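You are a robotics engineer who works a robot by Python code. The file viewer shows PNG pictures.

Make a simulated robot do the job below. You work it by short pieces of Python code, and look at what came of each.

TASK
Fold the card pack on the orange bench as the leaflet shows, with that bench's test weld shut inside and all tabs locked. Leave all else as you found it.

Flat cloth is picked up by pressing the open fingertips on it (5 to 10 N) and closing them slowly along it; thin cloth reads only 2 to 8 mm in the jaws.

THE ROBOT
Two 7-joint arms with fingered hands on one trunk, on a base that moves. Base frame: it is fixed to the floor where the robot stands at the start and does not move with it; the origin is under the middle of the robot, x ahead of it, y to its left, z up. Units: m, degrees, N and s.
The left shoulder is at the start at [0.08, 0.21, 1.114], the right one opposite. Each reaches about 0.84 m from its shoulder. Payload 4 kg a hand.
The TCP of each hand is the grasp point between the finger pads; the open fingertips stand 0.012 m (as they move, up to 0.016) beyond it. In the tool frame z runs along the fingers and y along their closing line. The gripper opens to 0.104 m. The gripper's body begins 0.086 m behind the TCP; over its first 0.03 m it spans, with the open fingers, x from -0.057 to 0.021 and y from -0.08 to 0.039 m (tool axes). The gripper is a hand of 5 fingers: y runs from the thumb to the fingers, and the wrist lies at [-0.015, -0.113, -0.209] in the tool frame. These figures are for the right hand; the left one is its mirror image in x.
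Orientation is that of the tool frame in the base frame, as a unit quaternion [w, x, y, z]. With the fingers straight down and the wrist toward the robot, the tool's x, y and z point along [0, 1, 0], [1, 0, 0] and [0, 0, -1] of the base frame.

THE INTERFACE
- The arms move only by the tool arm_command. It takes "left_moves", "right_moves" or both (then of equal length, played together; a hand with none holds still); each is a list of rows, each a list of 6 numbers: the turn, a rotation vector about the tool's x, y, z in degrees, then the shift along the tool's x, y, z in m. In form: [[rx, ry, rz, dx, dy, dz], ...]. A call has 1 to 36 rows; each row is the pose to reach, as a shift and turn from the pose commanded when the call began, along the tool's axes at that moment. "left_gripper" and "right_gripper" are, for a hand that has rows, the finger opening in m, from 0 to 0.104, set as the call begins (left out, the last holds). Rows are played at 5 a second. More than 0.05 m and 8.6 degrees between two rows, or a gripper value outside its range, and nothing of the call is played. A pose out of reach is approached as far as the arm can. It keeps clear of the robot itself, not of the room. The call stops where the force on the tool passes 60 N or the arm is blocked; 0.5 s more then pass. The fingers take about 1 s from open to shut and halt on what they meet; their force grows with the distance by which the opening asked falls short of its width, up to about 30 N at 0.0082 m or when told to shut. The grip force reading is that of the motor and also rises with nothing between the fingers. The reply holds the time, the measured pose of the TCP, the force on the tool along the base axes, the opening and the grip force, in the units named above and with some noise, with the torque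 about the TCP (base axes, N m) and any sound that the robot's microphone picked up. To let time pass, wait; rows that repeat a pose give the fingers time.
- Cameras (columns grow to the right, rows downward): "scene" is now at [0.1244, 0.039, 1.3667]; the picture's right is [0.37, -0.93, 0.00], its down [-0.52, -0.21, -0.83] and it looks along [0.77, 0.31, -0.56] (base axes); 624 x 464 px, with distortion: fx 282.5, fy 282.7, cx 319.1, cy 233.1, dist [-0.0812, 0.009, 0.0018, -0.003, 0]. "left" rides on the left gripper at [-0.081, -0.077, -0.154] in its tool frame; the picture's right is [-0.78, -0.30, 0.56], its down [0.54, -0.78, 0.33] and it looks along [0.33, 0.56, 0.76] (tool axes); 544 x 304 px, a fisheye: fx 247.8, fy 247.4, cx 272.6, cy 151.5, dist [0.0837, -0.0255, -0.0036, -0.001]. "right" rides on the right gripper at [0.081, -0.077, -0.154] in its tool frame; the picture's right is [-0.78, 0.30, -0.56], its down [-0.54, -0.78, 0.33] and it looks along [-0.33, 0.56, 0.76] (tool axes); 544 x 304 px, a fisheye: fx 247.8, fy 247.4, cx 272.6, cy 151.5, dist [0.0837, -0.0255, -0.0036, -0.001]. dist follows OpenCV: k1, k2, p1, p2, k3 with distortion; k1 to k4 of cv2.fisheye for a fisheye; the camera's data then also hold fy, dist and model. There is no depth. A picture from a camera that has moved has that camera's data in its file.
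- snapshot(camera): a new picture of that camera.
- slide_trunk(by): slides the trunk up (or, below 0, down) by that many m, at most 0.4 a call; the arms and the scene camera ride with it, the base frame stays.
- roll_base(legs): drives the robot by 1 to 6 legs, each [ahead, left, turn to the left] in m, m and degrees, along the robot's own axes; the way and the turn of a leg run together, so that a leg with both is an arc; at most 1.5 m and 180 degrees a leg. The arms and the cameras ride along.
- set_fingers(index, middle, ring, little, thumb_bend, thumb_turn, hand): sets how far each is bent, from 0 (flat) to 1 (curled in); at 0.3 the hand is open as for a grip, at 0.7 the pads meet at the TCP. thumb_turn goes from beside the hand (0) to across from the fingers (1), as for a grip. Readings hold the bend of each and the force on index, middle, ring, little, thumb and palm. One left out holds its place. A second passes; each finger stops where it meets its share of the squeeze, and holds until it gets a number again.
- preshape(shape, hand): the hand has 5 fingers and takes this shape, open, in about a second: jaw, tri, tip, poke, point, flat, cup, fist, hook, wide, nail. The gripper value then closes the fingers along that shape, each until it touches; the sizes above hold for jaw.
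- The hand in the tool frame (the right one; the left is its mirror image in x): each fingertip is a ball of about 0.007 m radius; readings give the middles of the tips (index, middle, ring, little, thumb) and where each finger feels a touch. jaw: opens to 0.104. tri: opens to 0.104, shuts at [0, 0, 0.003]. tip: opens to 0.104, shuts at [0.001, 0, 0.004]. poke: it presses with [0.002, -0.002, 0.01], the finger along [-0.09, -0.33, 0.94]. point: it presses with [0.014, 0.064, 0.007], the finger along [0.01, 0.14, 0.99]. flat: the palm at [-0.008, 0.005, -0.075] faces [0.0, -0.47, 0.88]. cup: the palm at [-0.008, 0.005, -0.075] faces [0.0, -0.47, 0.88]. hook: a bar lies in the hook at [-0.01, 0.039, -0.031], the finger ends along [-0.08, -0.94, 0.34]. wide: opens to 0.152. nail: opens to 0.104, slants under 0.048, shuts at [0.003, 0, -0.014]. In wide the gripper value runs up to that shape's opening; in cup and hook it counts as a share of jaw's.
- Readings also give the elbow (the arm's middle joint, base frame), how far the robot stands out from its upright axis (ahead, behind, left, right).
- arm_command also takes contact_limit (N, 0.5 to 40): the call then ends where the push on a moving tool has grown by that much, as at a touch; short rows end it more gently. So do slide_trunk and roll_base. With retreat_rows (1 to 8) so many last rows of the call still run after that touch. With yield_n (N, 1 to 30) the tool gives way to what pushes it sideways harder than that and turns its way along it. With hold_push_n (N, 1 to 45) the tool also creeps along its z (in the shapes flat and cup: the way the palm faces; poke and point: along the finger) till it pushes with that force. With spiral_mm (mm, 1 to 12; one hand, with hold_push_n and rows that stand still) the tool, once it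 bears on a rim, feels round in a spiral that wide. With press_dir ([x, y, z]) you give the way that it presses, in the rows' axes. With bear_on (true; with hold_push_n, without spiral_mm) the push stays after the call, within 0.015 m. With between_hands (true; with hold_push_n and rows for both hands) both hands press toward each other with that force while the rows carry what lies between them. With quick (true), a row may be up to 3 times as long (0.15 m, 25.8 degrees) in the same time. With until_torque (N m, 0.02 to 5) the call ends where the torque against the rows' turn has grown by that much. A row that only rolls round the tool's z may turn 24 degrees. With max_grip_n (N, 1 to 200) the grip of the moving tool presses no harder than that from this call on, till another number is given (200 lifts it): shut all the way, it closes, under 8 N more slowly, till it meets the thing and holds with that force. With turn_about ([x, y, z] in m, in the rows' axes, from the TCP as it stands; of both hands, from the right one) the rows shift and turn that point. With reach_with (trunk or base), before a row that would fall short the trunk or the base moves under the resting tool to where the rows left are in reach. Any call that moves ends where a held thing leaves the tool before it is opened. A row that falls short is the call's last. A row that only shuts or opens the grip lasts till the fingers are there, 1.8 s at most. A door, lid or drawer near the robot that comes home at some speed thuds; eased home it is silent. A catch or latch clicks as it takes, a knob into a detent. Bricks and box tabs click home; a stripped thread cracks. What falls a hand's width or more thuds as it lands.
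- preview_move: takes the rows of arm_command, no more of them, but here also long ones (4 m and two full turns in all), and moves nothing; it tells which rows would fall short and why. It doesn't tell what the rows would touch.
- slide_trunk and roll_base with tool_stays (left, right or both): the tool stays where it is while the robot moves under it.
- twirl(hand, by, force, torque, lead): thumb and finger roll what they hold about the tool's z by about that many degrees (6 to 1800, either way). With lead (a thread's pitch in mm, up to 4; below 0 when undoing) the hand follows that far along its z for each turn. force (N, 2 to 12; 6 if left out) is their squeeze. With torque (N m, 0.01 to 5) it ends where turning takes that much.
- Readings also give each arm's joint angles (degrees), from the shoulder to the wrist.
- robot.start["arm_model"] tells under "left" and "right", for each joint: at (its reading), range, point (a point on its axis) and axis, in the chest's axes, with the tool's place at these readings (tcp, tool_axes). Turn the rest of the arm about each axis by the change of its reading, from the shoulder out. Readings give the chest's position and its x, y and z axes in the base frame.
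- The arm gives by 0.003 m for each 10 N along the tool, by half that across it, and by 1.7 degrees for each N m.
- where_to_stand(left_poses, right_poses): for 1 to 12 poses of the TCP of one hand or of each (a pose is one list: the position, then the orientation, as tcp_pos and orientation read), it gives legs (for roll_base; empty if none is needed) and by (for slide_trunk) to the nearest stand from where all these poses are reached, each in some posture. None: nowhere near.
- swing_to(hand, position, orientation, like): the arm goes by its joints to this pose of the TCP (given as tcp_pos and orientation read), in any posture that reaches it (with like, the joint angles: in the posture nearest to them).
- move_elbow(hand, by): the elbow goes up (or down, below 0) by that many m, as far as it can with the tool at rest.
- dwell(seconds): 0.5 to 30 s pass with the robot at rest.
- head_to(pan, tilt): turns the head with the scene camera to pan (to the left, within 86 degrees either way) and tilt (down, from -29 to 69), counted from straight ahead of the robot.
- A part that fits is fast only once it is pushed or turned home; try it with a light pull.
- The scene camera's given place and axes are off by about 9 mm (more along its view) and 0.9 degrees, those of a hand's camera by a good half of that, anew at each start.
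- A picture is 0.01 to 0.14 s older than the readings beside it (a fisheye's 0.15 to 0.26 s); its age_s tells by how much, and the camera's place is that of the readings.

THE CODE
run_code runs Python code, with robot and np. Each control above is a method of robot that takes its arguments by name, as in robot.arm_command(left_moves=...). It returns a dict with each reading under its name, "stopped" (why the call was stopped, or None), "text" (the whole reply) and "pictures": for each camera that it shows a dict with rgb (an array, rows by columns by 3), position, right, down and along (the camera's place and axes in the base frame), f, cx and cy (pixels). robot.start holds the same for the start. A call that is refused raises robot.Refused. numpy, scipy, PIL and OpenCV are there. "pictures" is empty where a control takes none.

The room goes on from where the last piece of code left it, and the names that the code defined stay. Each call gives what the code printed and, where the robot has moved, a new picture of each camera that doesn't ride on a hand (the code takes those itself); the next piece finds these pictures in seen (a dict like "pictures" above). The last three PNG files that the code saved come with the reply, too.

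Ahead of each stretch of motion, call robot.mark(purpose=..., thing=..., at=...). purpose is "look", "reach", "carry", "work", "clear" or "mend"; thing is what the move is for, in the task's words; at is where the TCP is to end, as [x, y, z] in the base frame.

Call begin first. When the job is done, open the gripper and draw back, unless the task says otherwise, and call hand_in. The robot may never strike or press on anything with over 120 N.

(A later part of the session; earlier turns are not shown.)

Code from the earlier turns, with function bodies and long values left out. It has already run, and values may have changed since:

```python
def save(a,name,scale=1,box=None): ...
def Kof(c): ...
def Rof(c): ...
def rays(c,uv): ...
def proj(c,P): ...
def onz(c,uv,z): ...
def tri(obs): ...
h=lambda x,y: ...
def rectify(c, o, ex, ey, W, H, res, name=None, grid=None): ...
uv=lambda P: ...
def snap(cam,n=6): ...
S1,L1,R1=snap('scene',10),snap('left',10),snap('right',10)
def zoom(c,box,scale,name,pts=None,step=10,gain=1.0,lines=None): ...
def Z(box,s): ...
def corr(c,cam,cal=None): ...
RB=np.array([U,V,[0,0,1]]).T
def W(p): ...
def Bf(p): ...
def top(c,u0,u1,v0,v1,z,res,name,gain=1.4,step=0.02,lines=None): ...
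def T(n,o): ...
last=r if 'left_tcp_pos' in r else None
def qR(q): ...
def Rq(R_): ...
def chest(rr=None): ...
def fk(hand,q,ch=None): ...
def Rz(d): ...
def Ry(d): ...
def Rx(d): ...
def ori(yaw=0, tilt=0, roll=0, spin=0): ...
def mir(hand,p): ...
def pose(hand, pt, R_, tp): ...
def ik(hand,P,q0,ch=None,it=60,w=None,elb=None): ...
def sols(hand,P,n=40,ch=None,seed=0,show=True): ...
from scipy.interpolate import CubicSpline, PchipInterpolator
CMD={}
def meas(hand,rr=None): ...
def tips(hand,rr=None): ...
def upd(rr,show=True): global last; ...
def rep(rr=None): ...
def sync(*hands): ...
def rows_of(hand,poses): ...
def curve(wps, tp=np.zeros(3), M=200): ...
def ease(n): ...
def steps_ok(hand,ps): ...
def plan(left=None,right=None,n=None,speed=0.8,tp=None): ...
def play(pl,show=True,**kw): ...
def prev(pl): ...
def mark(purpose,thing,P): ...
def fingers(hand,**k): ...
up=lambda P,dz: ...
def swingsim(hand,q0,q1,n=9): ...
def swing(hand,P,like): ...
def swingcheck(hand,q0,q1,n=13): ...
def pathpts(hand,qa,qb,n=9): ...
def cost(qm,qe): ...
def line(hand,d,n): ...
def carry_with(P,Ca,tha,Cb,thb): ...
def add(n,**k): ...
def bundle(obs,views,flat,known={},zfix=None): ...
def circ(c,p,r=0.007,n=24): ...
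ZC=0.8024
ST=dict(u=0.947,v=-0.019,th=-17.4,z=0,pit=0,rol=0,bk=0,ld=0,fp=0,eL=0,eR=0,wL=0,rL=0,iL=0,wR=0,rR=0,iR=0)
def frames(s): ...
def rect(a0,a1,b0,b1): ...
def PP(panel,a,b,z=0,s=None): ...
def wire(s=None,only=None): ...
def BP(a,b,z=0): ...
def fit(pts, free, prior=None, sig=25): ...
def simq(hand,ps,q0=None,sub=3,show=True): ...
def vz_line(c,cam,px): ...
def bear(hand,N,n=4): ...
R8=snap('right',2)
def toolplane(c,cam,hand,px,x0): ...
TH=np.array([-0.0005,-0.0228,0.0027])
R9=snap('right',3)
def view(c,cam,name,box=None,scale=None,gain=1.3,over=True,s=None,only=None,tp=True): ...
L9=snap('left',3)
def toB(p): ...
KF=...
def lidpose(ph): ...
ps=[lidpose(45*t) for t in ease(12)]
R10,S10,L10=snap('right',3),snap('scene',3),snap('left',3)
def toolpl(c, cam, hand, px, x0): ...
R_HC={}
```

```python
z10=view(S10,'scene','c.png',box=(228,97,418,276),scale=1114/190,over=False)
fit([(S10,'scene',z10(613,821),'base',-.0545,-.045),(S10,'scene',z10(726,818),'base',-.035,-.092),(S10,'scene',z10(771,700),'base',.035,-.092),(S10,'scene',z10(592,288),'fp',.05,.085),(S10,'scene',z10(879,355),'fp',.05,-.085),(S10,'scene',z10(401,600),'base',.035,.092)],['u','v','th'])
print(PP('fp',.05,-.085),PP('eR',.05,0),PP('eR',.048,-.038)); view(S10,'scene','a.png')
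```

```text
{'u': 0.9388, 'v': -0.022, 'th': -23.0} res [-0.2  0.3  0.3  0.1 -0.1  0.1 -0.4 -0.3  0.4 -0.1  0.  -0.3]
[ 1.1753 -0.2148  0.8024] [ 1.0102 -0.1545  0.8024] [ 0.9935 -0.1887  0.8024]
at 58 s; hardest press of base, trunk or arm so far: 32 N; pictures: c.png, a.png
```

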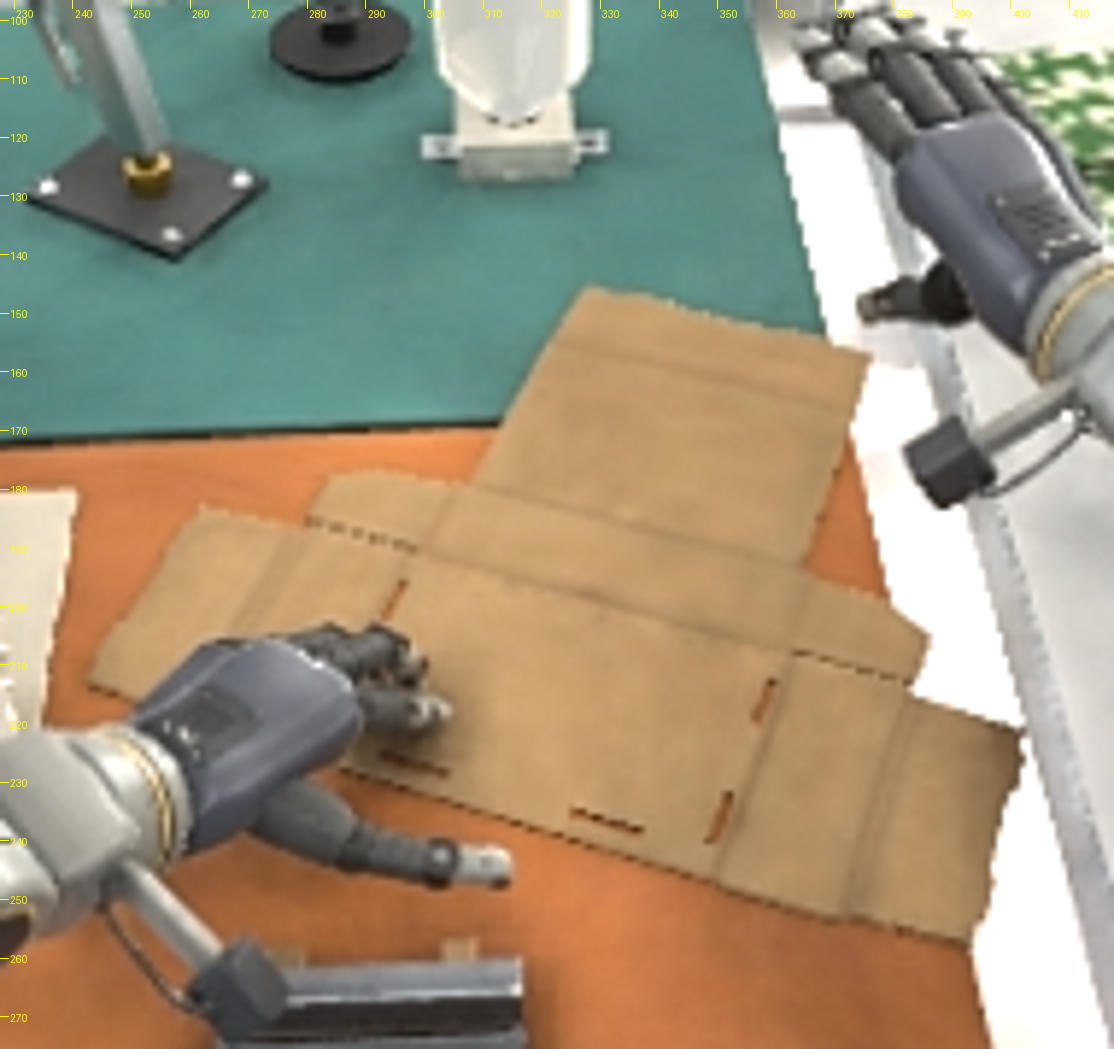

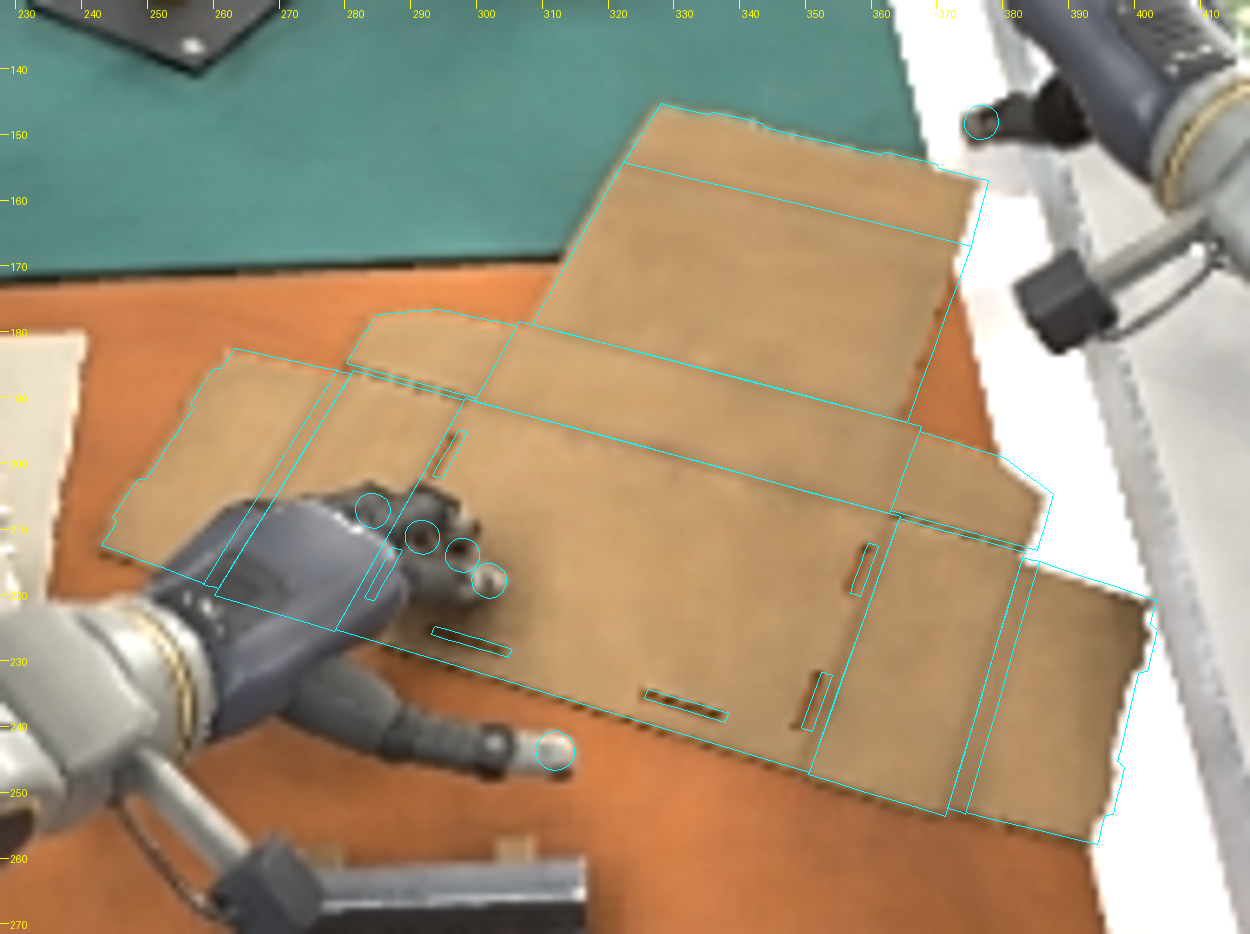

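```python
ST.update(v=-0.0195)
A=pose('right',[1.018,-0.170,0.8115],ori(8,20),TH); B=pose('right',[0.989,-0.175,0.8095],ori(8,20),TH)
pl=plan(right=[A],tp=TH); simq('right',pl['right'][-1:]+[B])
mark('mend','card pack',B)
play(pl,False)
ps=[up(A,-0.002)]*2+[(up(A,-0.002)[0]*(1-t)+B[0]*t,A[1]) for t in np.linspace(0.2,1,5)]
play({'right':ps},hold_push_n=1.5,press_dir=(A[1].T@[0,0,-1.]).round(3).tolist())
print(tips('right')[4])
S11,R11=snap('scene',3),snap('right',3); ST.update(u=0.9345,v=-0.0193,th=-27.8); z11=view(S11,'scene','a.png'); zr=view(R11,'right','b.png',box=(0,0,400,304))
```

```text
[ 41.  55. -86.  69.  19. -32.  44.] elbow [ 0.61 -0.37  1.01] wrist [ 0.86 -0.21  0.98] 
   [ 47.  52. -88.  77.  16. -34.  44.] elbow [ 0.59 -0.38  1.  ] wrist [ 0.83 -0.21  0.98] 
t 62.0 stopped: None
  > left_touch: [[-0.0061, 0.0586, 0.0081], [0.0094, 0.0654, 0.0095], -, -, -]
  > right_touch: [-, -, -, -, [0.0027, -0.0281, 0.0065]]
  > right joints allow a turn about the tool's z of: [150.0, -40.0]
  > hardest press of base, trunk or arm so far: 32 N
  > stops so far: 1
left [0.8914 0.0741 0.7897] err [ 1.3 -0.8 -2. ] 0.4deg F [-0.3  1.2  8.1] ff [2.0, 5.8, 0.0, 0.0, 0.0, 0.0] q [52, 50, -104, 89, 34, -23, 18] elb [0.57 0.42 0.99]
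right [ 1.0112 -0.1732  0.8191] err [ 2.  -1.6 -0.7] 0.5deg F [ 1.2 -0.4  1.5] ff [0.1, 0.0, 0.0, 0.0, 2.1, 0.1] q [47, 55, -92, 77, 17, -33, 49] elb [ 0.59 -0.39  1.01]
[ 0.9922 -0.1774  0.8098]
at 62 s; hardest press of base, trunk or arm so far: 32 N; pictures: scene, a.png, b.png
```

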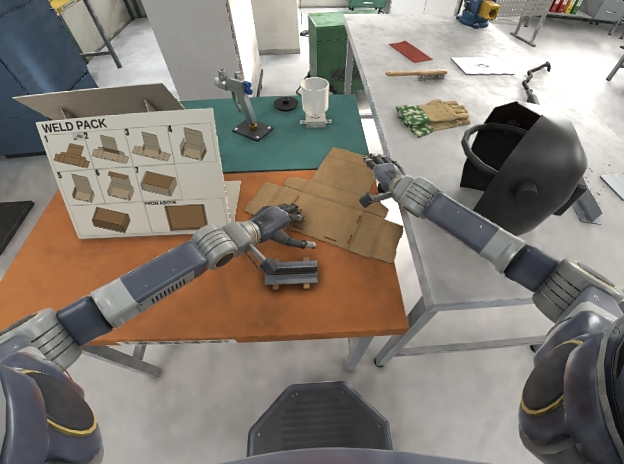

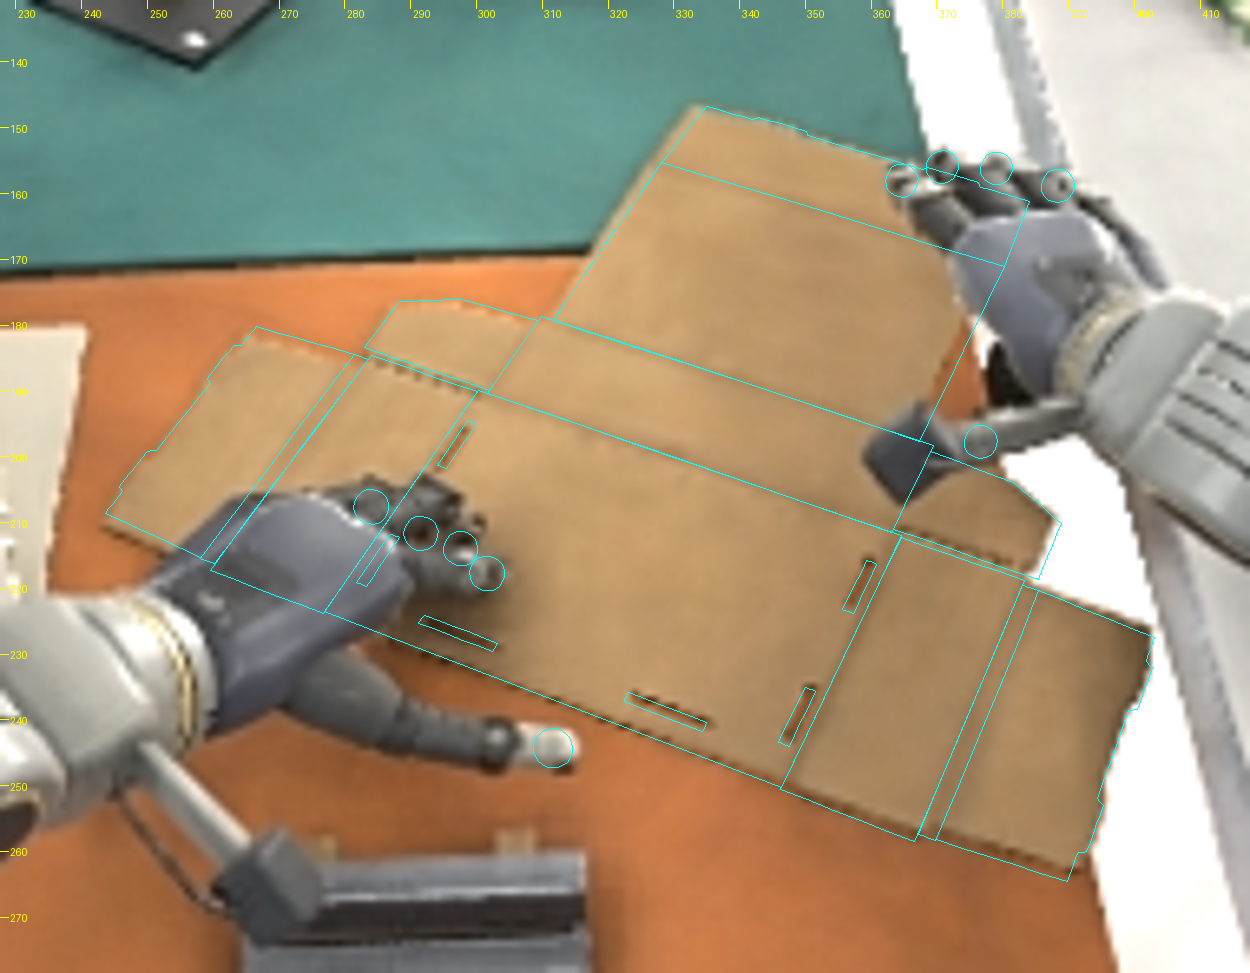

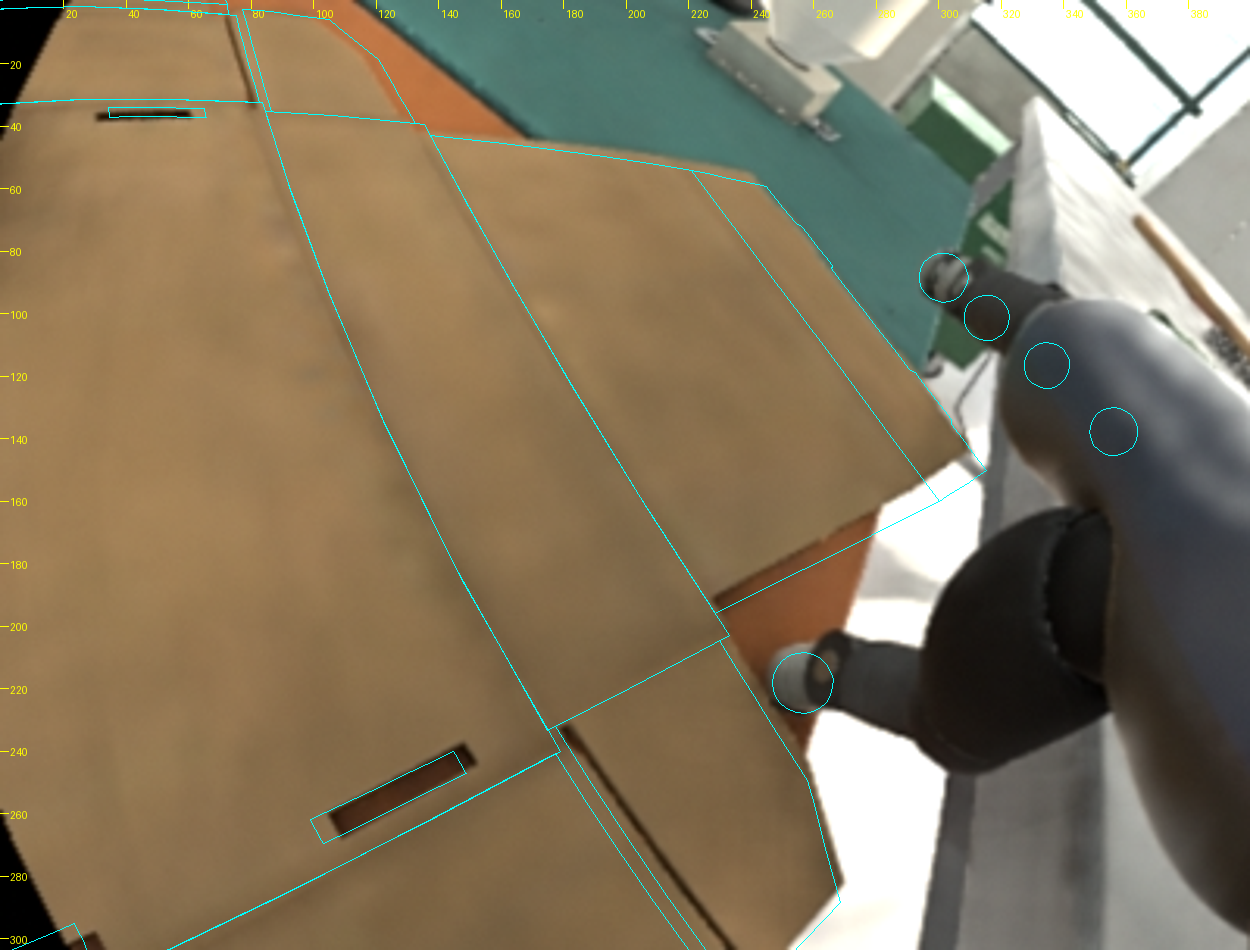

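```python
fit([(R11,'right',zr(402,791),'base',.035,-.092),(R11,'right',zr(144,116),'base',.035,.092),(R11,'right',zr(752,172),'fp',.05,.085),(R11,'right',zr(970,452),'fp',.05,-.085),(R11,'right',zr(843,881),'eR',.035,-.063),(R11,'right',zr(712,597),'ld',0,-.0877),(S11,'scene',z11(672,711),'base',-.0545,-.045)],['u','v','th'])
print(PP('fp',.05,-.085))
need=np.radians(-(-0.2305-PP('fp',.05,-.085)[1])/0.22*57.3); print(np.degrees(need))
d=np.array([-0.205*need,-0.05*need,0]); print(d)
p,R_=CMD['right']; ps=[(p+d*t,R_) for t in (0.3,0.65,1,1)]
play({'right':ps},hold_push_n=1.5,press_dir=(R_.T@[0,0,-1.]).round(3).tolist())
ST.update(th=ST['th']-np.degrees(need),u=ST['u']-0.05*need)
R11=snap('right',3); zr=view(R11,'right','b.png',box=(0,0,400,304))
```

```text
{'u': 0.933, 'v': -0.0198, 'th': -25.7} res [-0.1 -0.5 -0.7 -1.3 -0.7  0.1  1.4  0.   0.5 -0.1  0.3  0.7  0.2  0.4]
[ 1.1601 -0.2234  0.8024]
1.8402971611788963
[-0.0066 -0.0016  0.    ]
t 63.0 stopped: None
  > left_touch: [[-0.0058, 0.0589, 0.0077], [0.0093, 0.065, 0.01], -, -, -]
  > right_touch: [-, -, -, -, [0.0017, -0.0277, 0.0068]]
  > right joints allow a turn about the tool's z of: [160.0, -120.0]
  > hardest press of base, trunk or arm so far: 32 N
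  > stops so far: 1
left [0.8913 0.0741 0.7898] err [ 1.2 -0.8 -1.9] 0.4deg F [-1.6  1.7  7.4] ff [1.5, 6.4, 0.1, 0.0, 0.1, 0.1] q [52, 50, -104, 89, 34, -23, 18] elb [0.57 0.42 0.99]
right [ 1.0036 -0.1737  0.8183] err [-1.1  1.1 -0.8] 0.2deg F [ 1.1 -1.8  0.8] ff [0.1, 0.0, 0.1, 0.0, 2.6, 0.0] q [48, 55, -92, 78, 16, -34, 48] elb [ 0.59 -0.39  1.02]
at 63 s; hardest press of base, trunk or arm so far: 32 N; pictures: scene, b.png
```

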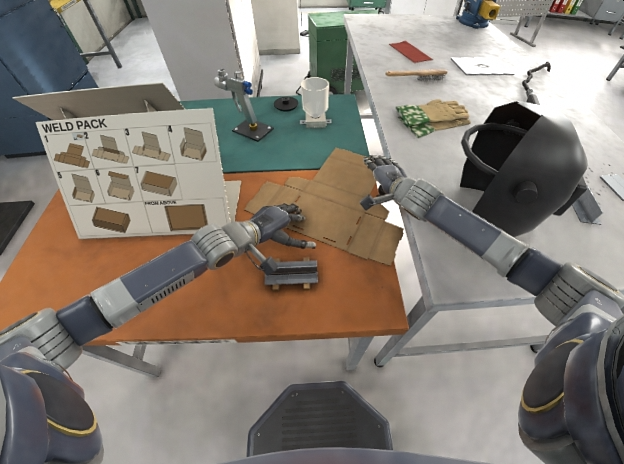

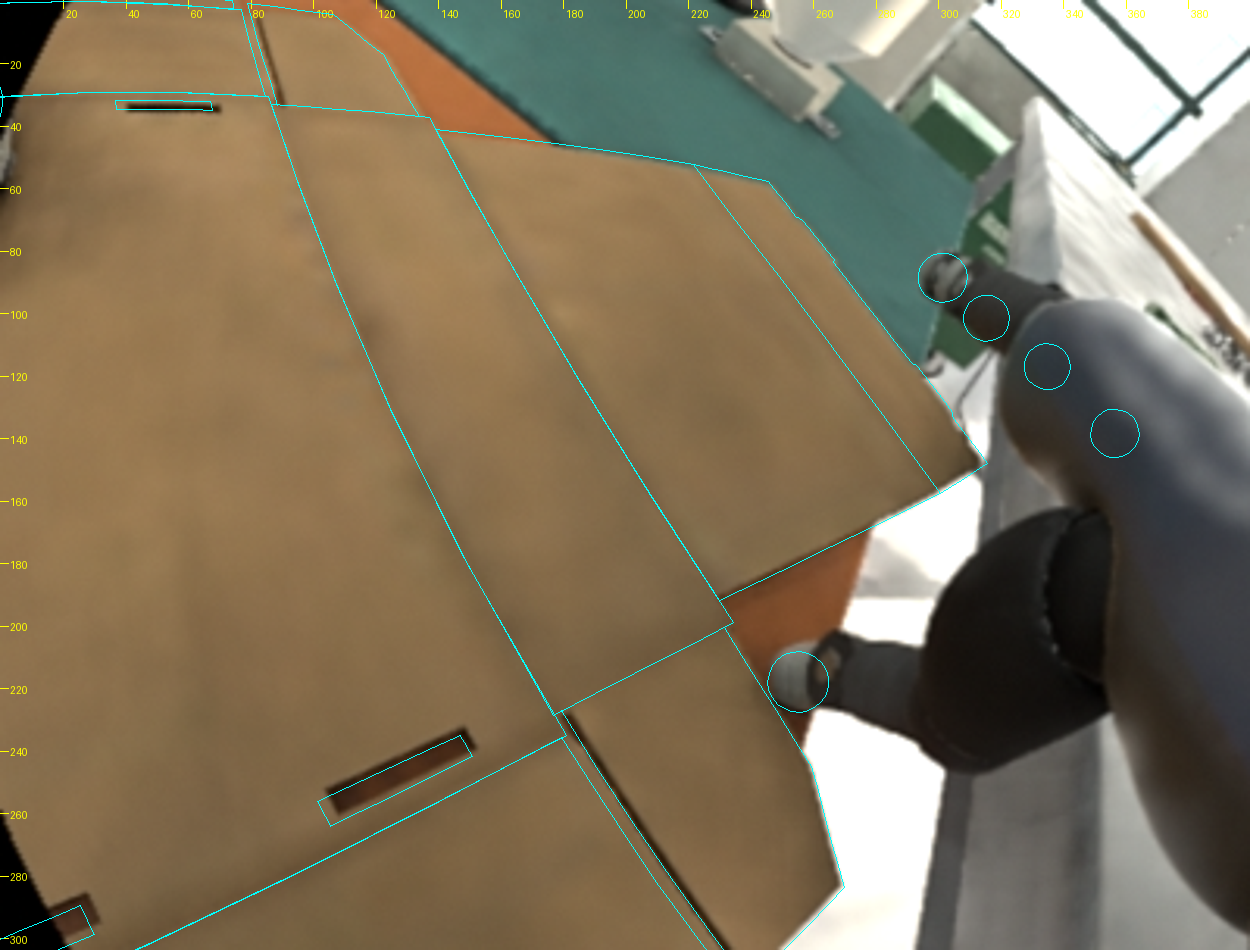

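```python
A=pose('right',[1.025,-0.197,0.825],ori(10,26),TH)
pl=plan(right=[(CMD['right'][0]+[0.004,0,0.006],CMD['right'][1]),A],tp=TH)
mark('reach','card pack lid',A)
play(pl,False)
fingers('right',thumb_bend=0.88)
R12=snap('right',3); zr=view(R12,'right','b.png',box=(220,130,400,270),gain=2.2,only=['ld','fp']); print(tips('right'))
L12=snap('left',3); view(L12,'left','a.png',box=(230,0,380,70),gain=1.6,over=False)
```

```text
right bend [0.01, 0.03, 0.03, 0.03, 1.0, 0.83] tips [[0.0113, 0.0937, -0.0219], [-0.0109, 0.102, -0.0143], [-0.032, 0.0941, -0.0215], [-0.0518, 0.0728, -0.0321], [0.0049, 0.0209, -0.0126]]
[[ 1.1153 -0.1694  0.897 ]
 [ 1.1297 -0.1895  0.8939]
 [ 1.1231 -0.212   0.897 ]
 [ 1.103  -0.2356  0.8973]
 [ 1.0559 -0.1862  0.8568]]
at 65 s; hardest press of base, trunk or arm so far: 32 N; pictures: scene, b.png, a.png
```

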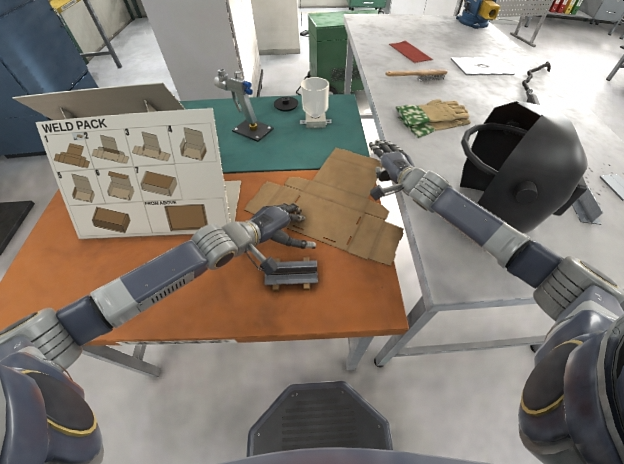

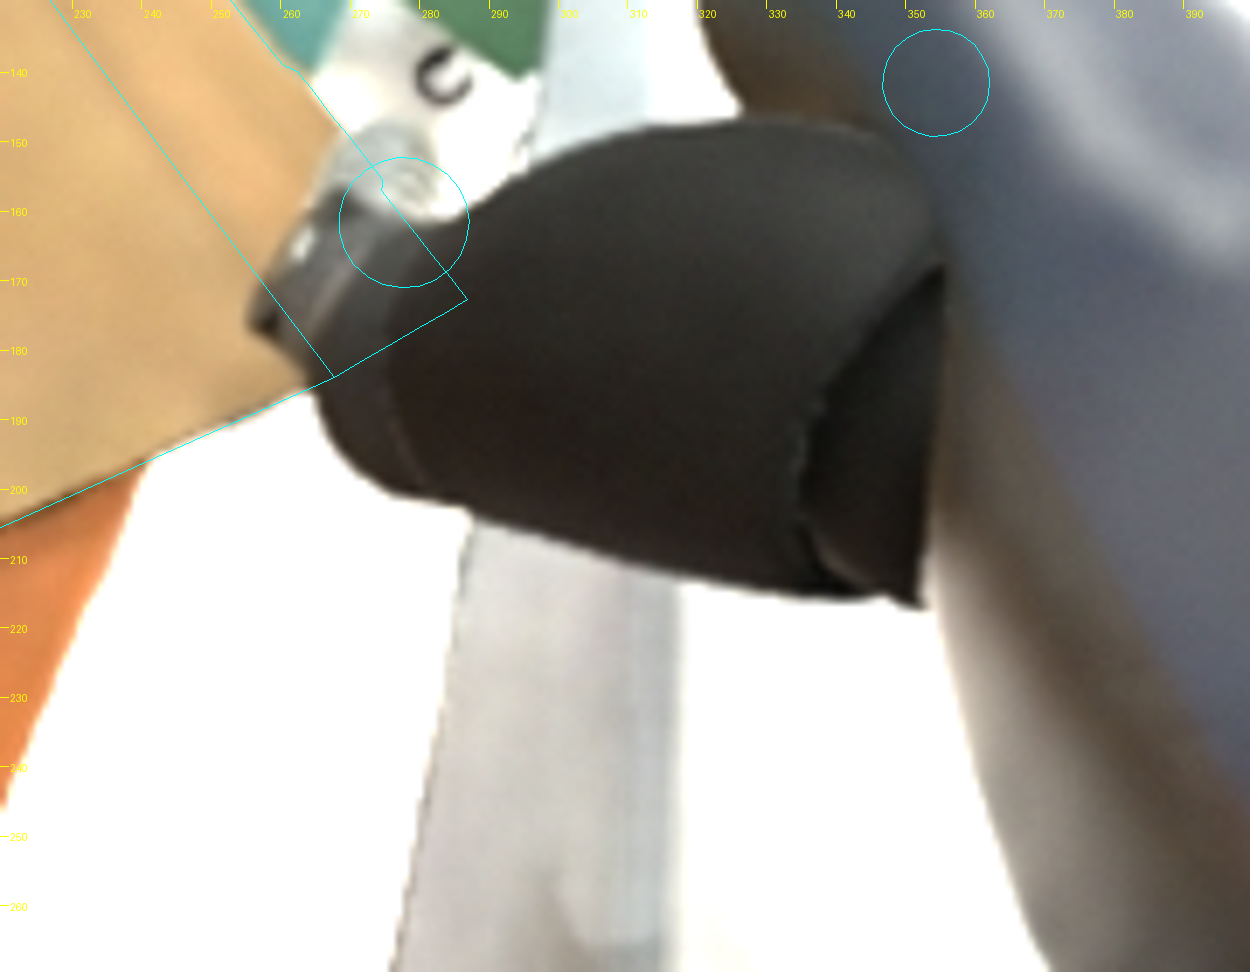

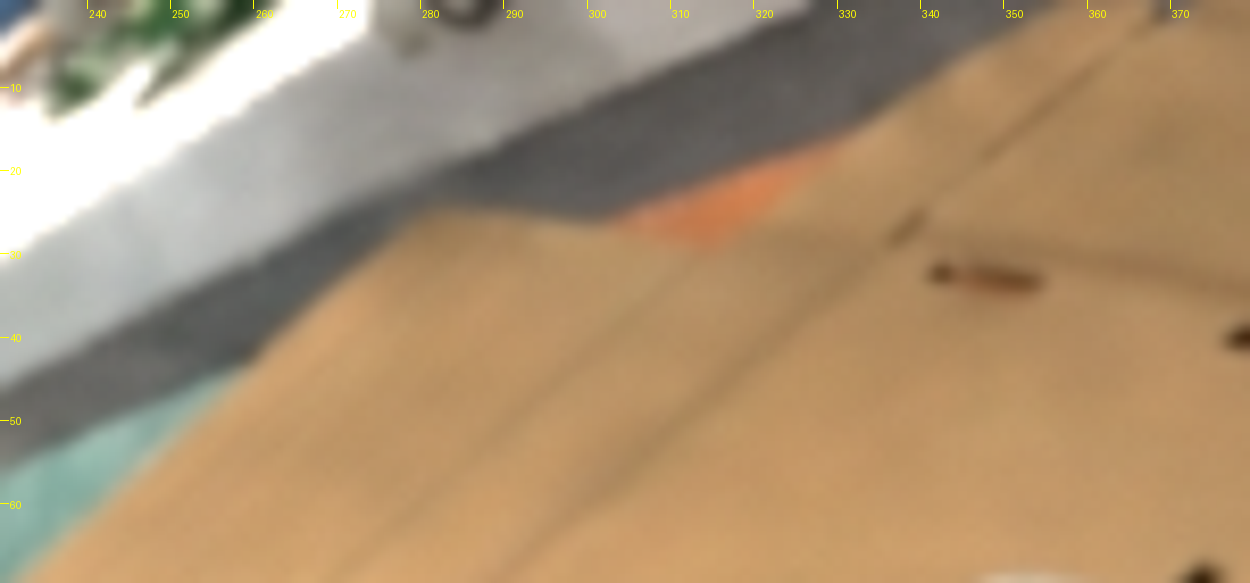

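```python
def onray(hand,c,px,ref,dist,near=True):
    cc=corr(c,hand); o=R_HC[hand][0]; d=R_HC[hand][1]@(Rof(cc).T@rays(cc,px)[0]); t0=(ref-o)@d; h2=dist**2-(np.linalg.norm(o+t0*d-ref))**2
    return (o+(t0-np.sqrt(max(h2,0)))*d).round(4)
tip=np.array(last['right_fingertips'][4]); ip=onray('right',R12,(263,165),tip,0.023); print(ip,onray('right',R12,(277,187),ip,0.033))
fingers('right',thumb_bend=0.79)
R12=snap('right',3); zr=view(R12,'right','b.png',box=(220,130,400,270),gain=2.4,only=['fp']); print(tips('right'))
```

```text
[ 0.0202  0.0051 -0.0192] [ 0.018  -0.0171 -0.0435]
right bend [0.01, 0.03, 0.03, 0.01, 0.84, 0.87] tips [[0.0113, 0.0937, -0.0219], [-0.0109, 0.102, -0.0143], [-0.032, 0.0941, -0.0215], [-0.0518, 0.0744, -0.0341], [-0.0001, 0.0044, -0.0007]]
[[ 1.1153 -0.1695  0.897 ]
 [ 1.1296 -0.1896  0.8939]
 [ 1.1231 -0.2121  0.897 ]
 [ 1.1035 -0.2355  0.8998]
 [ 1.0472 -0.193   0.839 ]]
at 66 s; hardest press of base, trunk or arm so far: 32 N; pictures: scene, b.png
```

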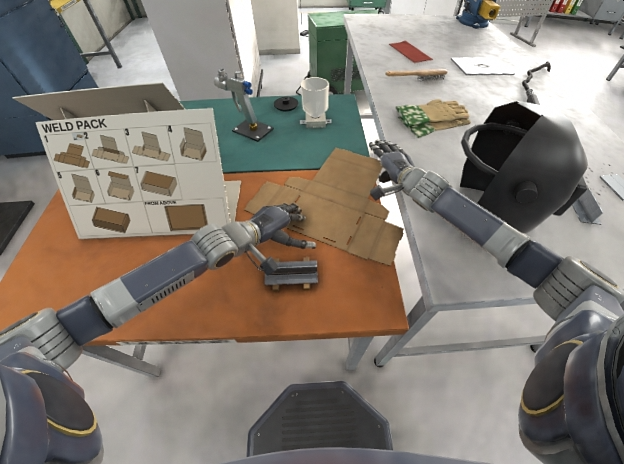

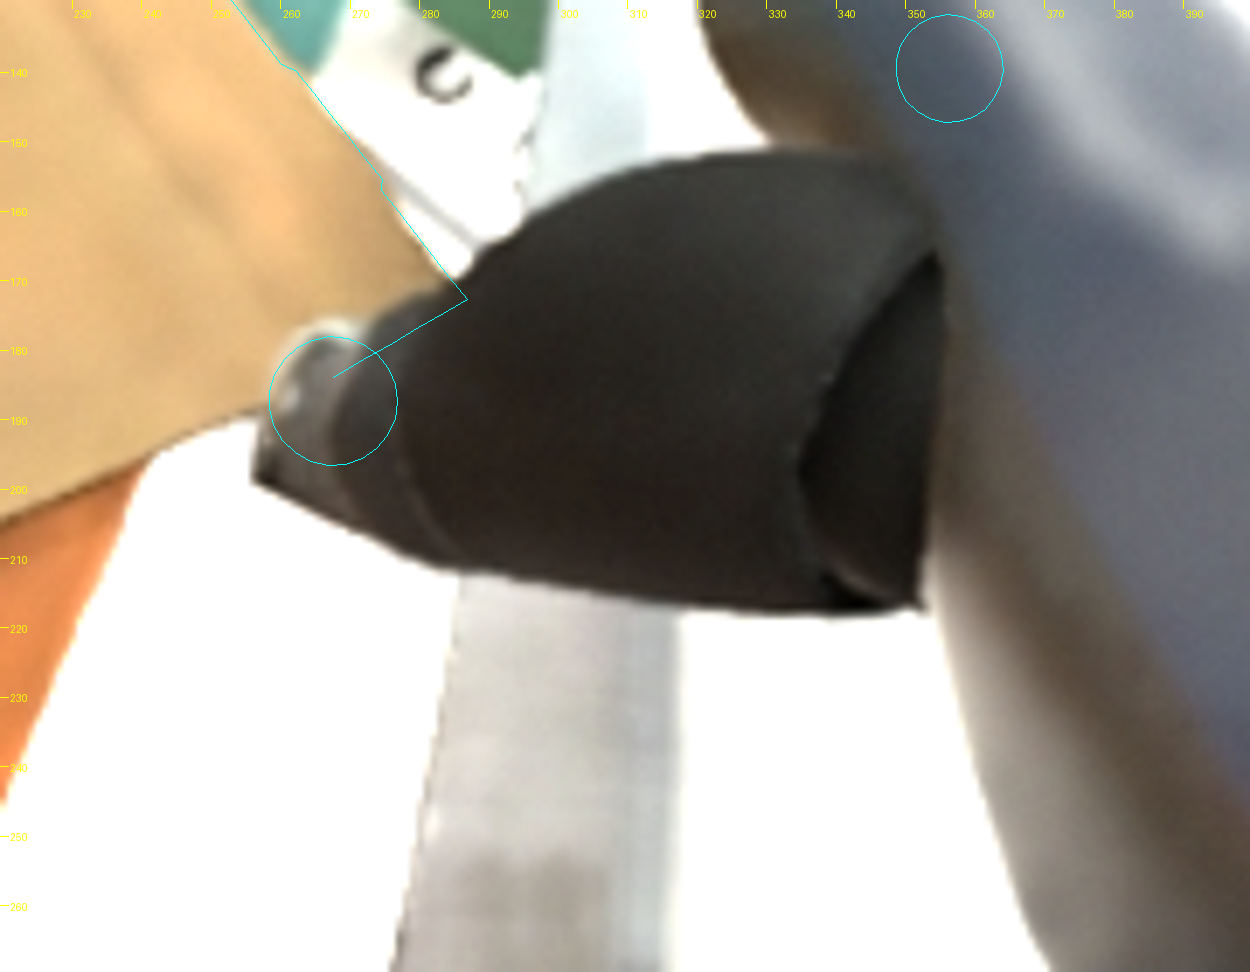

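```python
fingers('right',thumb_bend=0.74,thumb_turn=0.62)
bear('left',20,6)
print(last['left_fingertips'],last['right_bend'],last['right_fingertips'][4])
R12=snap('right',3); zr=view(R12,'right','b.png',box=(180,120,400,270),gain=2.4,only=['fp']); print(tips('right'))
```

```text
right bend [0.01, 0.03, 0.03, 0.01, 0.8, 0.5] tips [[0.0113, 0.0937, -0.0219], [-0.0109, 0.102, -0.0143], [-0.032, 0.0941, -0.0215], [-0.0533, 0.0747, -0.0342], [0.0416, -0.0028, -0.005]]
t 69.3 stopped: None
  > left_mean force: [-4.13, 1.44, 15.41]
  > left_touch: [[-0.0066, 0.0611, 0.0062], [0.009, 0.0668, 0.0076], [0.0276, 0.0581, 0.0057], -, -]
  > right_mean force: [-0.1, -0.18, 0.13]
  > left joints allow a turn about the tool's z of: [310.0, -190.0]
  > hardest press of base, trunk or arm so far: 32 N
  > stops so far: 1
left [0.8927 0.0741 0.7843] err [ 1.2  0.2 -5.3] 1.8deg F [-4.4  3.3 17.9] ff [4.8, 12.4, 1.2, 0.0, 0.0, 0.1] q [53, 48, -105, 88, 32, -20, 17] elb [0.56 0.42 0.99]
right [ 1.0429 -0.1929  0.8369] err [-1.   0.2 -0.5] 0.4deg F [ 0.5 -0.1  0.2] ff [0.0, 0.0, 0.0, 0.0, 0.0, 0.1] q [47, 56, -90, 71, 16, -23, 47] elb [ 0.6  -0.39  1.02]
[[-0.0057, 0.0622, 0.0014], [0.0108, 0.0656, 0.0006], [0.0282, 0.0607, -0.0001], [0.044, 0.0555, -0.0184], [-0.0901, 0.0081, -0.0498]] [0.01, 0.03, 0.03, 0.0, 0.33, 0.48] [0.0463, -0.0082, -0.0044]
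[[ 1.1146 -0.169   0.8975]
 [ 1.129  -0.189   0.8944]
 [ 1.1224 -0.2116  0.8975]
 [ 1.1038 -0.2356  0.9028]
 [ 1.0259 -0.1489  0.8371]]
at 69 s; hardest press of base, trunk or arm so far: 32 N; pictures: scene, b.png
```

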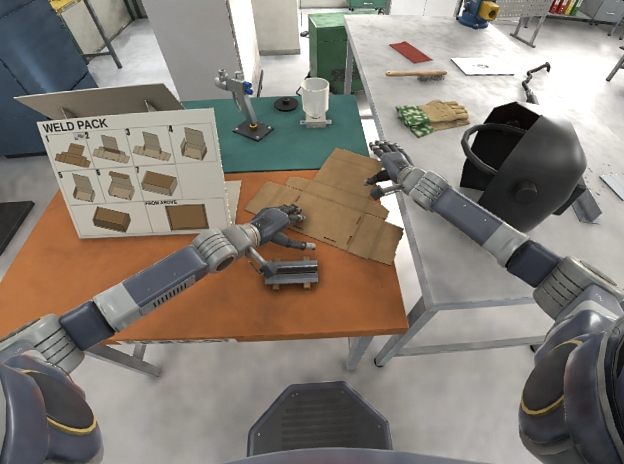

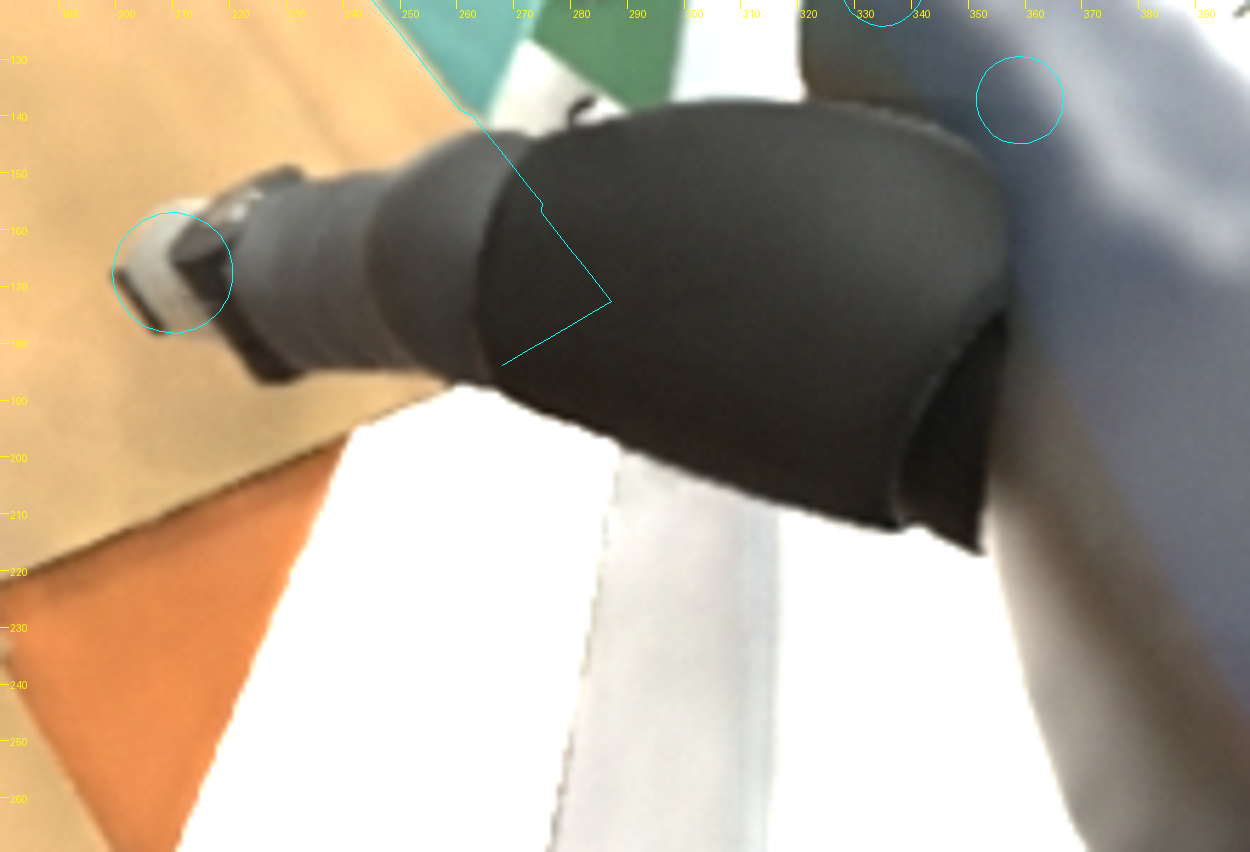

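```python
tip=np.array(last['right_fingertips'][4]); ip=onray('right',R12,(224,168),tip,0.021); mcp=onray('right',R12,(268,165),ip,0.031); cmc=onray('right',R12,(335,178),mcp,0.045)
print(tip,ip,mcp,cmc,(tip-ip)/0.021)
EL=np.array([0,0.88,0.47]); EN=np.array([0,-0.47,0.88]); PALM=np.array([0,0.005,-0.075])
def seg(a,b,ra,rb,n=5): return [(np.array(a)*(1-t)+np.array(b)*t,ra*(1-t)+rb*t) for t in np.linspace(0,1,n)]
WR=np.array([-0.015,-0.113,-0.209]); AX7=np.array([0,0.6038,0.797])
def body_spheres():
    S_=[]
    for x in(-0.044,-0.02,0.008):
        for l in(0.02,0,-0.025,-0.05): S_.append((PALM+[x,0,0]+EL*l-EN*0.014,0.014))
    S_+=seg(WR+AX7*0.03,WR+AX7*0.095,0.031,0.029,4)+[(WR+[s*0.012,0,0],0.034) for s in(-1,1)]
    S_+=[(np.array([0.083,-0.087,-0.164]),0.022)]+seg([0.083,-0.087,-0.164],[0.0,-0.085,-0.17],0.008,0.008,4)
    return S_
MCPS=[np.array(m) for m in([0.008,0.030,-0.071],[-0.010,0.034,-0.068],[-0.028,0.030,-0.071],[-0.045,0.022,-0.075])]
def finger_spheres(ft):
    S_=[]
    for i,(m,t,Ln) in enumerate(zip(MCPS,ft[:4],(0.085,0.091,0.085,0.070))):
        t=np.array(t); d=np.linalg.norm(t-m); hgt=np.sqrt(max((Ln/2)**2-(d/2)**2,0))*0.8; e=(t-m)/d; nrm=np.cross(e,[1,0,0]); nrm/=np.linalg.norm(nrm)
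        k=(m+t)/2+nrm*hgt; S_+=seg(m,k,0.009,0.0085,4)+seg(k,t,0.0085,0.007,4)
    return S_
thumbS=seg(tip,ip,0.008,0.0105,3)+seg(ip,mcp,0.0105,0.012,4)+seg(mcp,cmc,0.014,0.016,4)
def d_box(P,lo,hi): 
    q=np.maximum(np.maximum(np.array(lo)-P,P-np.array(hi)),0); d=np.linalg.norm(q,axis=-1)
    inside=np.minimum(P-np.array(lo),np.array(hi)-P).min(-1); return np.where(d>0,d,-inside)
HELM=np.concatenate([np.linspace([0.838,-0.345,0.853],[0.83,-0.375,1.04],8),np.linspace([0.83,-0.375,1.04],[0.87,-0.42,1.13],4),np.linspace([0.838,-0.345,0.853],[0.80,-0.42,0.853],4),np.linspace([0.80,-0.42,0.853],[0.785,-0.42,1.04],6),
 np.array([[0.93-0.09*np.cos(t),-0.41+0.10*np.sin(t),1.04] for t in np.linspace(0,np.pi,9)]),np.linspace([0.975,-0.385,0.853],[0.99,-0.40,1.1],8)])
def obst(P,rad):
    return dict(bench=(d_box(P,[0.628,-0.188,0.76],[1.62,0.78,0.8003])-rad).min(),slab=(d_box(P,[0.655,-1.5,0.81],[2.3,-0.234,0.852])-rad).min(),
      helm=(np.linalg.norm(P[:,None]-HELM[None],axis=2).min(1)-rad).min(),
      leaf=(np.maximum(0.215-P[:,1],np.maximum((0.903+(P[:,2]-0.80)*0.615-P[:,0])*0.852,P[:,2]-1.065))-rad).min(),weld=(d_box(P,[0.728,0,0.8],[0.812,0.121,0.84])-rad).min())
def hand_clear(hand,P,S_,q=None):
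    pts=np.array([mir(hand,s[0]) for s in S_])@P[1].T+P[0]; rad=np.array([s[1] for s in S_])
    if q is not None:
        J=fk(hand,q)[2]; fa=np.linspace(J[4],J[5],7); el=np.linspace(J[3],J[4],3); pts=np.r_[pts,fa,el]; rad=np.r_[rad,[0.037]*7,[0.05]*3]
    return {k:round(float(v),4) for k,v in obst(pts,rad).items()}
SR=body_spheres()+finger_spheres(last['right_fingertips'])+thumbS
nin=Rz(ST['th'])@np.array([0,1,0.]); res=[]
for yw in(-5,0,5,10,15):
  for tl in(26,30,34,38):
    for rl in(0,-6,-12,-18):
      for vt in(-0.200,-0.204):
        R_=ori(yw,tl,rl); P=pose('right',[1.10,vt,0.784],R_,tip); c=hand_clear('right',P,SR); d=R_@(tip-ip)/0.021
        if min(c['bench']+0.002,c['slab'])>0.003: res.append((np.degrees(np.arctan2(d@nin,-d[2])),yw,tl,rl,vt,c,(P[0]+R_@WR).round(3)))
for x in sorted(res,key=lambda x:-x[0])[:14]: print(x)
```

```text
[ 0.0463 -0.0082 -0.0044] [ 0.0446 -0.0145 -0.0244] [ 0.0317 -0.0141 -0.0526] [ 0.0236 -0.0298 -0.094 ] [0.081  0.3    0.9524]
(np.float64(27.301898773699207), 10, 30, -18, -0.2, {'bench': 0.0015, 'slab': 0.0055, 'helm': 0.0871, 'leaf': 0.3543, 'weld': 0.1874}, array([ 0.913, -0.253,  0.922]))
(np.float64(26.522783677895397), 15, 26, -18, -0.2, {'bench': 0.0023, 'slab': 0.0043, 'helm': 0.0744, 'leaf': 0.3632, 'weld': 0.1978}, array([ 0.926, -0.263,  0.934]))
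(np.float64(23.144707768530846), 5, 30, -18, -0.204, {'bench': 0.0041, 'slab': 0.0038, 'helm': 0.0936, 'leaf': 0.3447, 'weld': 0.1827}, array([ 0.909, -0.24 ,  0.922]))
(np.float64(22.941047676680846), 10, 26, -18, -0.204, {'bench': 0.005, 'slab': 0.0041, 'helm': 0.0788, 'leaf': 0.3539, 'weld': 0.1927}, array([ 0.922, -0.251,  0.934]))
(np.float64(18.54576605276898), 0, 30, -18, -0.204, {'bench': 0.0027, 'slab': 0.0032, 'helm': 0.1049, 'leaf': 0.3316, 'weld': 0.1767}, array([ 0.907, -0.224,  0.922]))
(np.float64(13.54748947998233), -5, 30, -18, -0.204, {'bench': 0.0014, 'slab': 0.0032, 'helm': 0.115, 'leaf': 0.3189, 'weld': 0.1728}, array([ 0.906, -0.207,  0.922]))
at 69 s; hardest press of base, trunk or arm so far: 32 N; pictures: none, as the robot has not moved
```

```python
TH=tip.copy(); DIST=(tip-ip)/np.linalg.norm(tip-ip)
def lidtip(ph,r_,b,d):
    c,s=np.cos(np.radians(ph)),np.sin(np.radians(ph)); return BP(0.0675+r_*c+d*s,b,r_*s-d*c)
print(toB([1.092,-0.201,0.784]))
qq=np.array(last['right_joint angles'])
for ph in(0,4,8,14,22,35,50,70,90,115):
    tp_=lidtip(ph,0.157,-0.088,0.018); n_=Rz(ST['th'])@np.array([np.sin(np.radians(ph)),0,-np.cos(np.radians(ph))]); res=[]
    for yw in range(0,61,5):
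      for tl in range(26,62,4):
        for rl in(10,0,-6,-12,-18,-24):
            R_=ori(yw,tl,rl); P=pose('right',tp_,R_,TH); wr=P[0]+R_@WR
            if wr[1]<-0.275: continue
            d=R_@DIST; res.append((np.degrees(np.arctan2(d@nin,d@n_)),yw,tl,rl,P))
    k=0
    for sp,yw,tl,rl,P in sorted(res,key=lambda x:-x[0]):
        c=hand_clear('right',P,SR)
        if min(c['bench']+0.002,c['slab'])<0.004: continue
        q,e=ik('right',P,qq); c=hand_clear('right',P,SR,q)
        if c['helm']<0.015 or c['slab']<0.004 or e>1e-3: continue
        print(ph,round(sp),yw,tl,rl,{k_:c[k_] for k_ in('slab','helm')},q.round(),tp_.round(3)); k+=1
        if k>=2: break
```

```text
[ 0.2262 -0.0864 -0.0184]
0 28 15 30 -24 {'slab': 0.0063, 'helm': 0.0473} [ 33.  53. -78.  46.  -9.  -9.  41.] [ 1.09  -0.202  0.784]
0 27 10 30 -18 {'slab': 0.0046, 'helm': 0.0494} [ 33.  52. -75.  46.  -9. -12.  46.] [ 1.09  -0.202  0.784]
4 32 10 38 -24 {'slab': 0.0054, 'helm': 0.0547} [ 31.  42. -56.  48. -35.  -5.  45.] [ 1.091 -0.202  0.795]
4 31 15 34 -24 {'slab': 0.005, 'helm': 0.0431} [ 34.  50. -72.  47. -15.  -5.  40.] [ 1.091 -0.202  0.795]
8 35 10 42 -24 {'slab': 0.0062, 'helm': 0.0523} [ 29.  39. -47.  49. -38.   1.  41.] [ 1.091 -0.202  0.806]
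8 34 15 38 -24 {'slab': 0.0047, 'helm': 0.0382} [ 35.  47. -66.  48. -19.  -1.  38.] [ 1.091 -0.202  0.806]
14 37 5 46 -12 {'slab': 0.0057, 'helm': 0.0497} [ 26.  35. -34.  51. -38.   4.  44.] [ 1.089 -0.201  0.823]
14 37 10 46 -24 {'slab': 0.0094, 'helm': 0.0475} [ 29.  37. -42.  51. -39.   5.  38.] [ 1.089 -0.201  0.823]
22 40 0 46 10 {'slab': 0.0074, 'helm': 0.0402} [ 28.  33. -35.  53. -25.   2.  53.] [ 1.086 -0.199  0.845]
22 39 5 50 -6 {'slab': 0.0128, 'helm': 0.0402} [ 27.  33. -33.  53. -31.   8.  42.] [ 1.086 -0.199  0.845]
35 42 5 58 0 {'slab': 0.0081, 'helm': 0.0332} [ 24.  28. -24.  57. -28.  15.  39.] [ 1.074 -0.193  0.878]
35 41 5 58 -6 {'slab': 0.0143, 'helm': 0.0376} [ 24.  28. -23.  58. -32.  14.  37.] [ 1.074 -0.193  0.878]
50 41 5 58 10 {'slab': 0.0279, 'helm': 0.0432} [ 32.  25. -34.  67. -25.   8.  49.] [ 1.052 -0.182  0.911]
50 40 5 54 10 {'slab': 0.0379, 'helm': 0.044} [ 40.  29. -48.  69. -22.   1.  53.] [ 1.052 -0.182  0.911]
70 43 10 58 10 {'slab': 0.055, 'helm': 0.0551} [ 53.  28. -63.  80. -17.   2.  52.] [ 1.013 -0.162  0.944]
70 43 10 54 10 {'slab': 0.0657, 'helm': 0.0547} [ 57.  34. -70.  82. -11.  -4.  52.] [ 1.013 -0.162  0.944]
90 59 25 26 0 {'slab': 0.1365, 'helm': 0.0493} [  55.   86. -104.   88.   54.  -16.   36.] [ 0.966 -0.137  0.959]
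90 59 15 26 10 {'slab': 0.1365, 'helm': 0.0423} [ 58.  73. -95.  91.  44. -26.  44.] [ 0.966 -0.137  0.959]
115 104 55 26 -12 {'slab': 0.154, 'helm': 0.0566} [  43.  109. -132.   88.   54.   21.   37.] [ 0.906 -0.106  0.952]
115 102 60 26 -18 {'slab': 0.1539, 'helm': 0.0602} [  44.  107. -130.   88.   48.   22.   35.] [ 0.906 -0.106  0.952]
at 69 s; hardest press of base, trunk or arm so far: 32 N; pictures: none, as the robot has not moved
```

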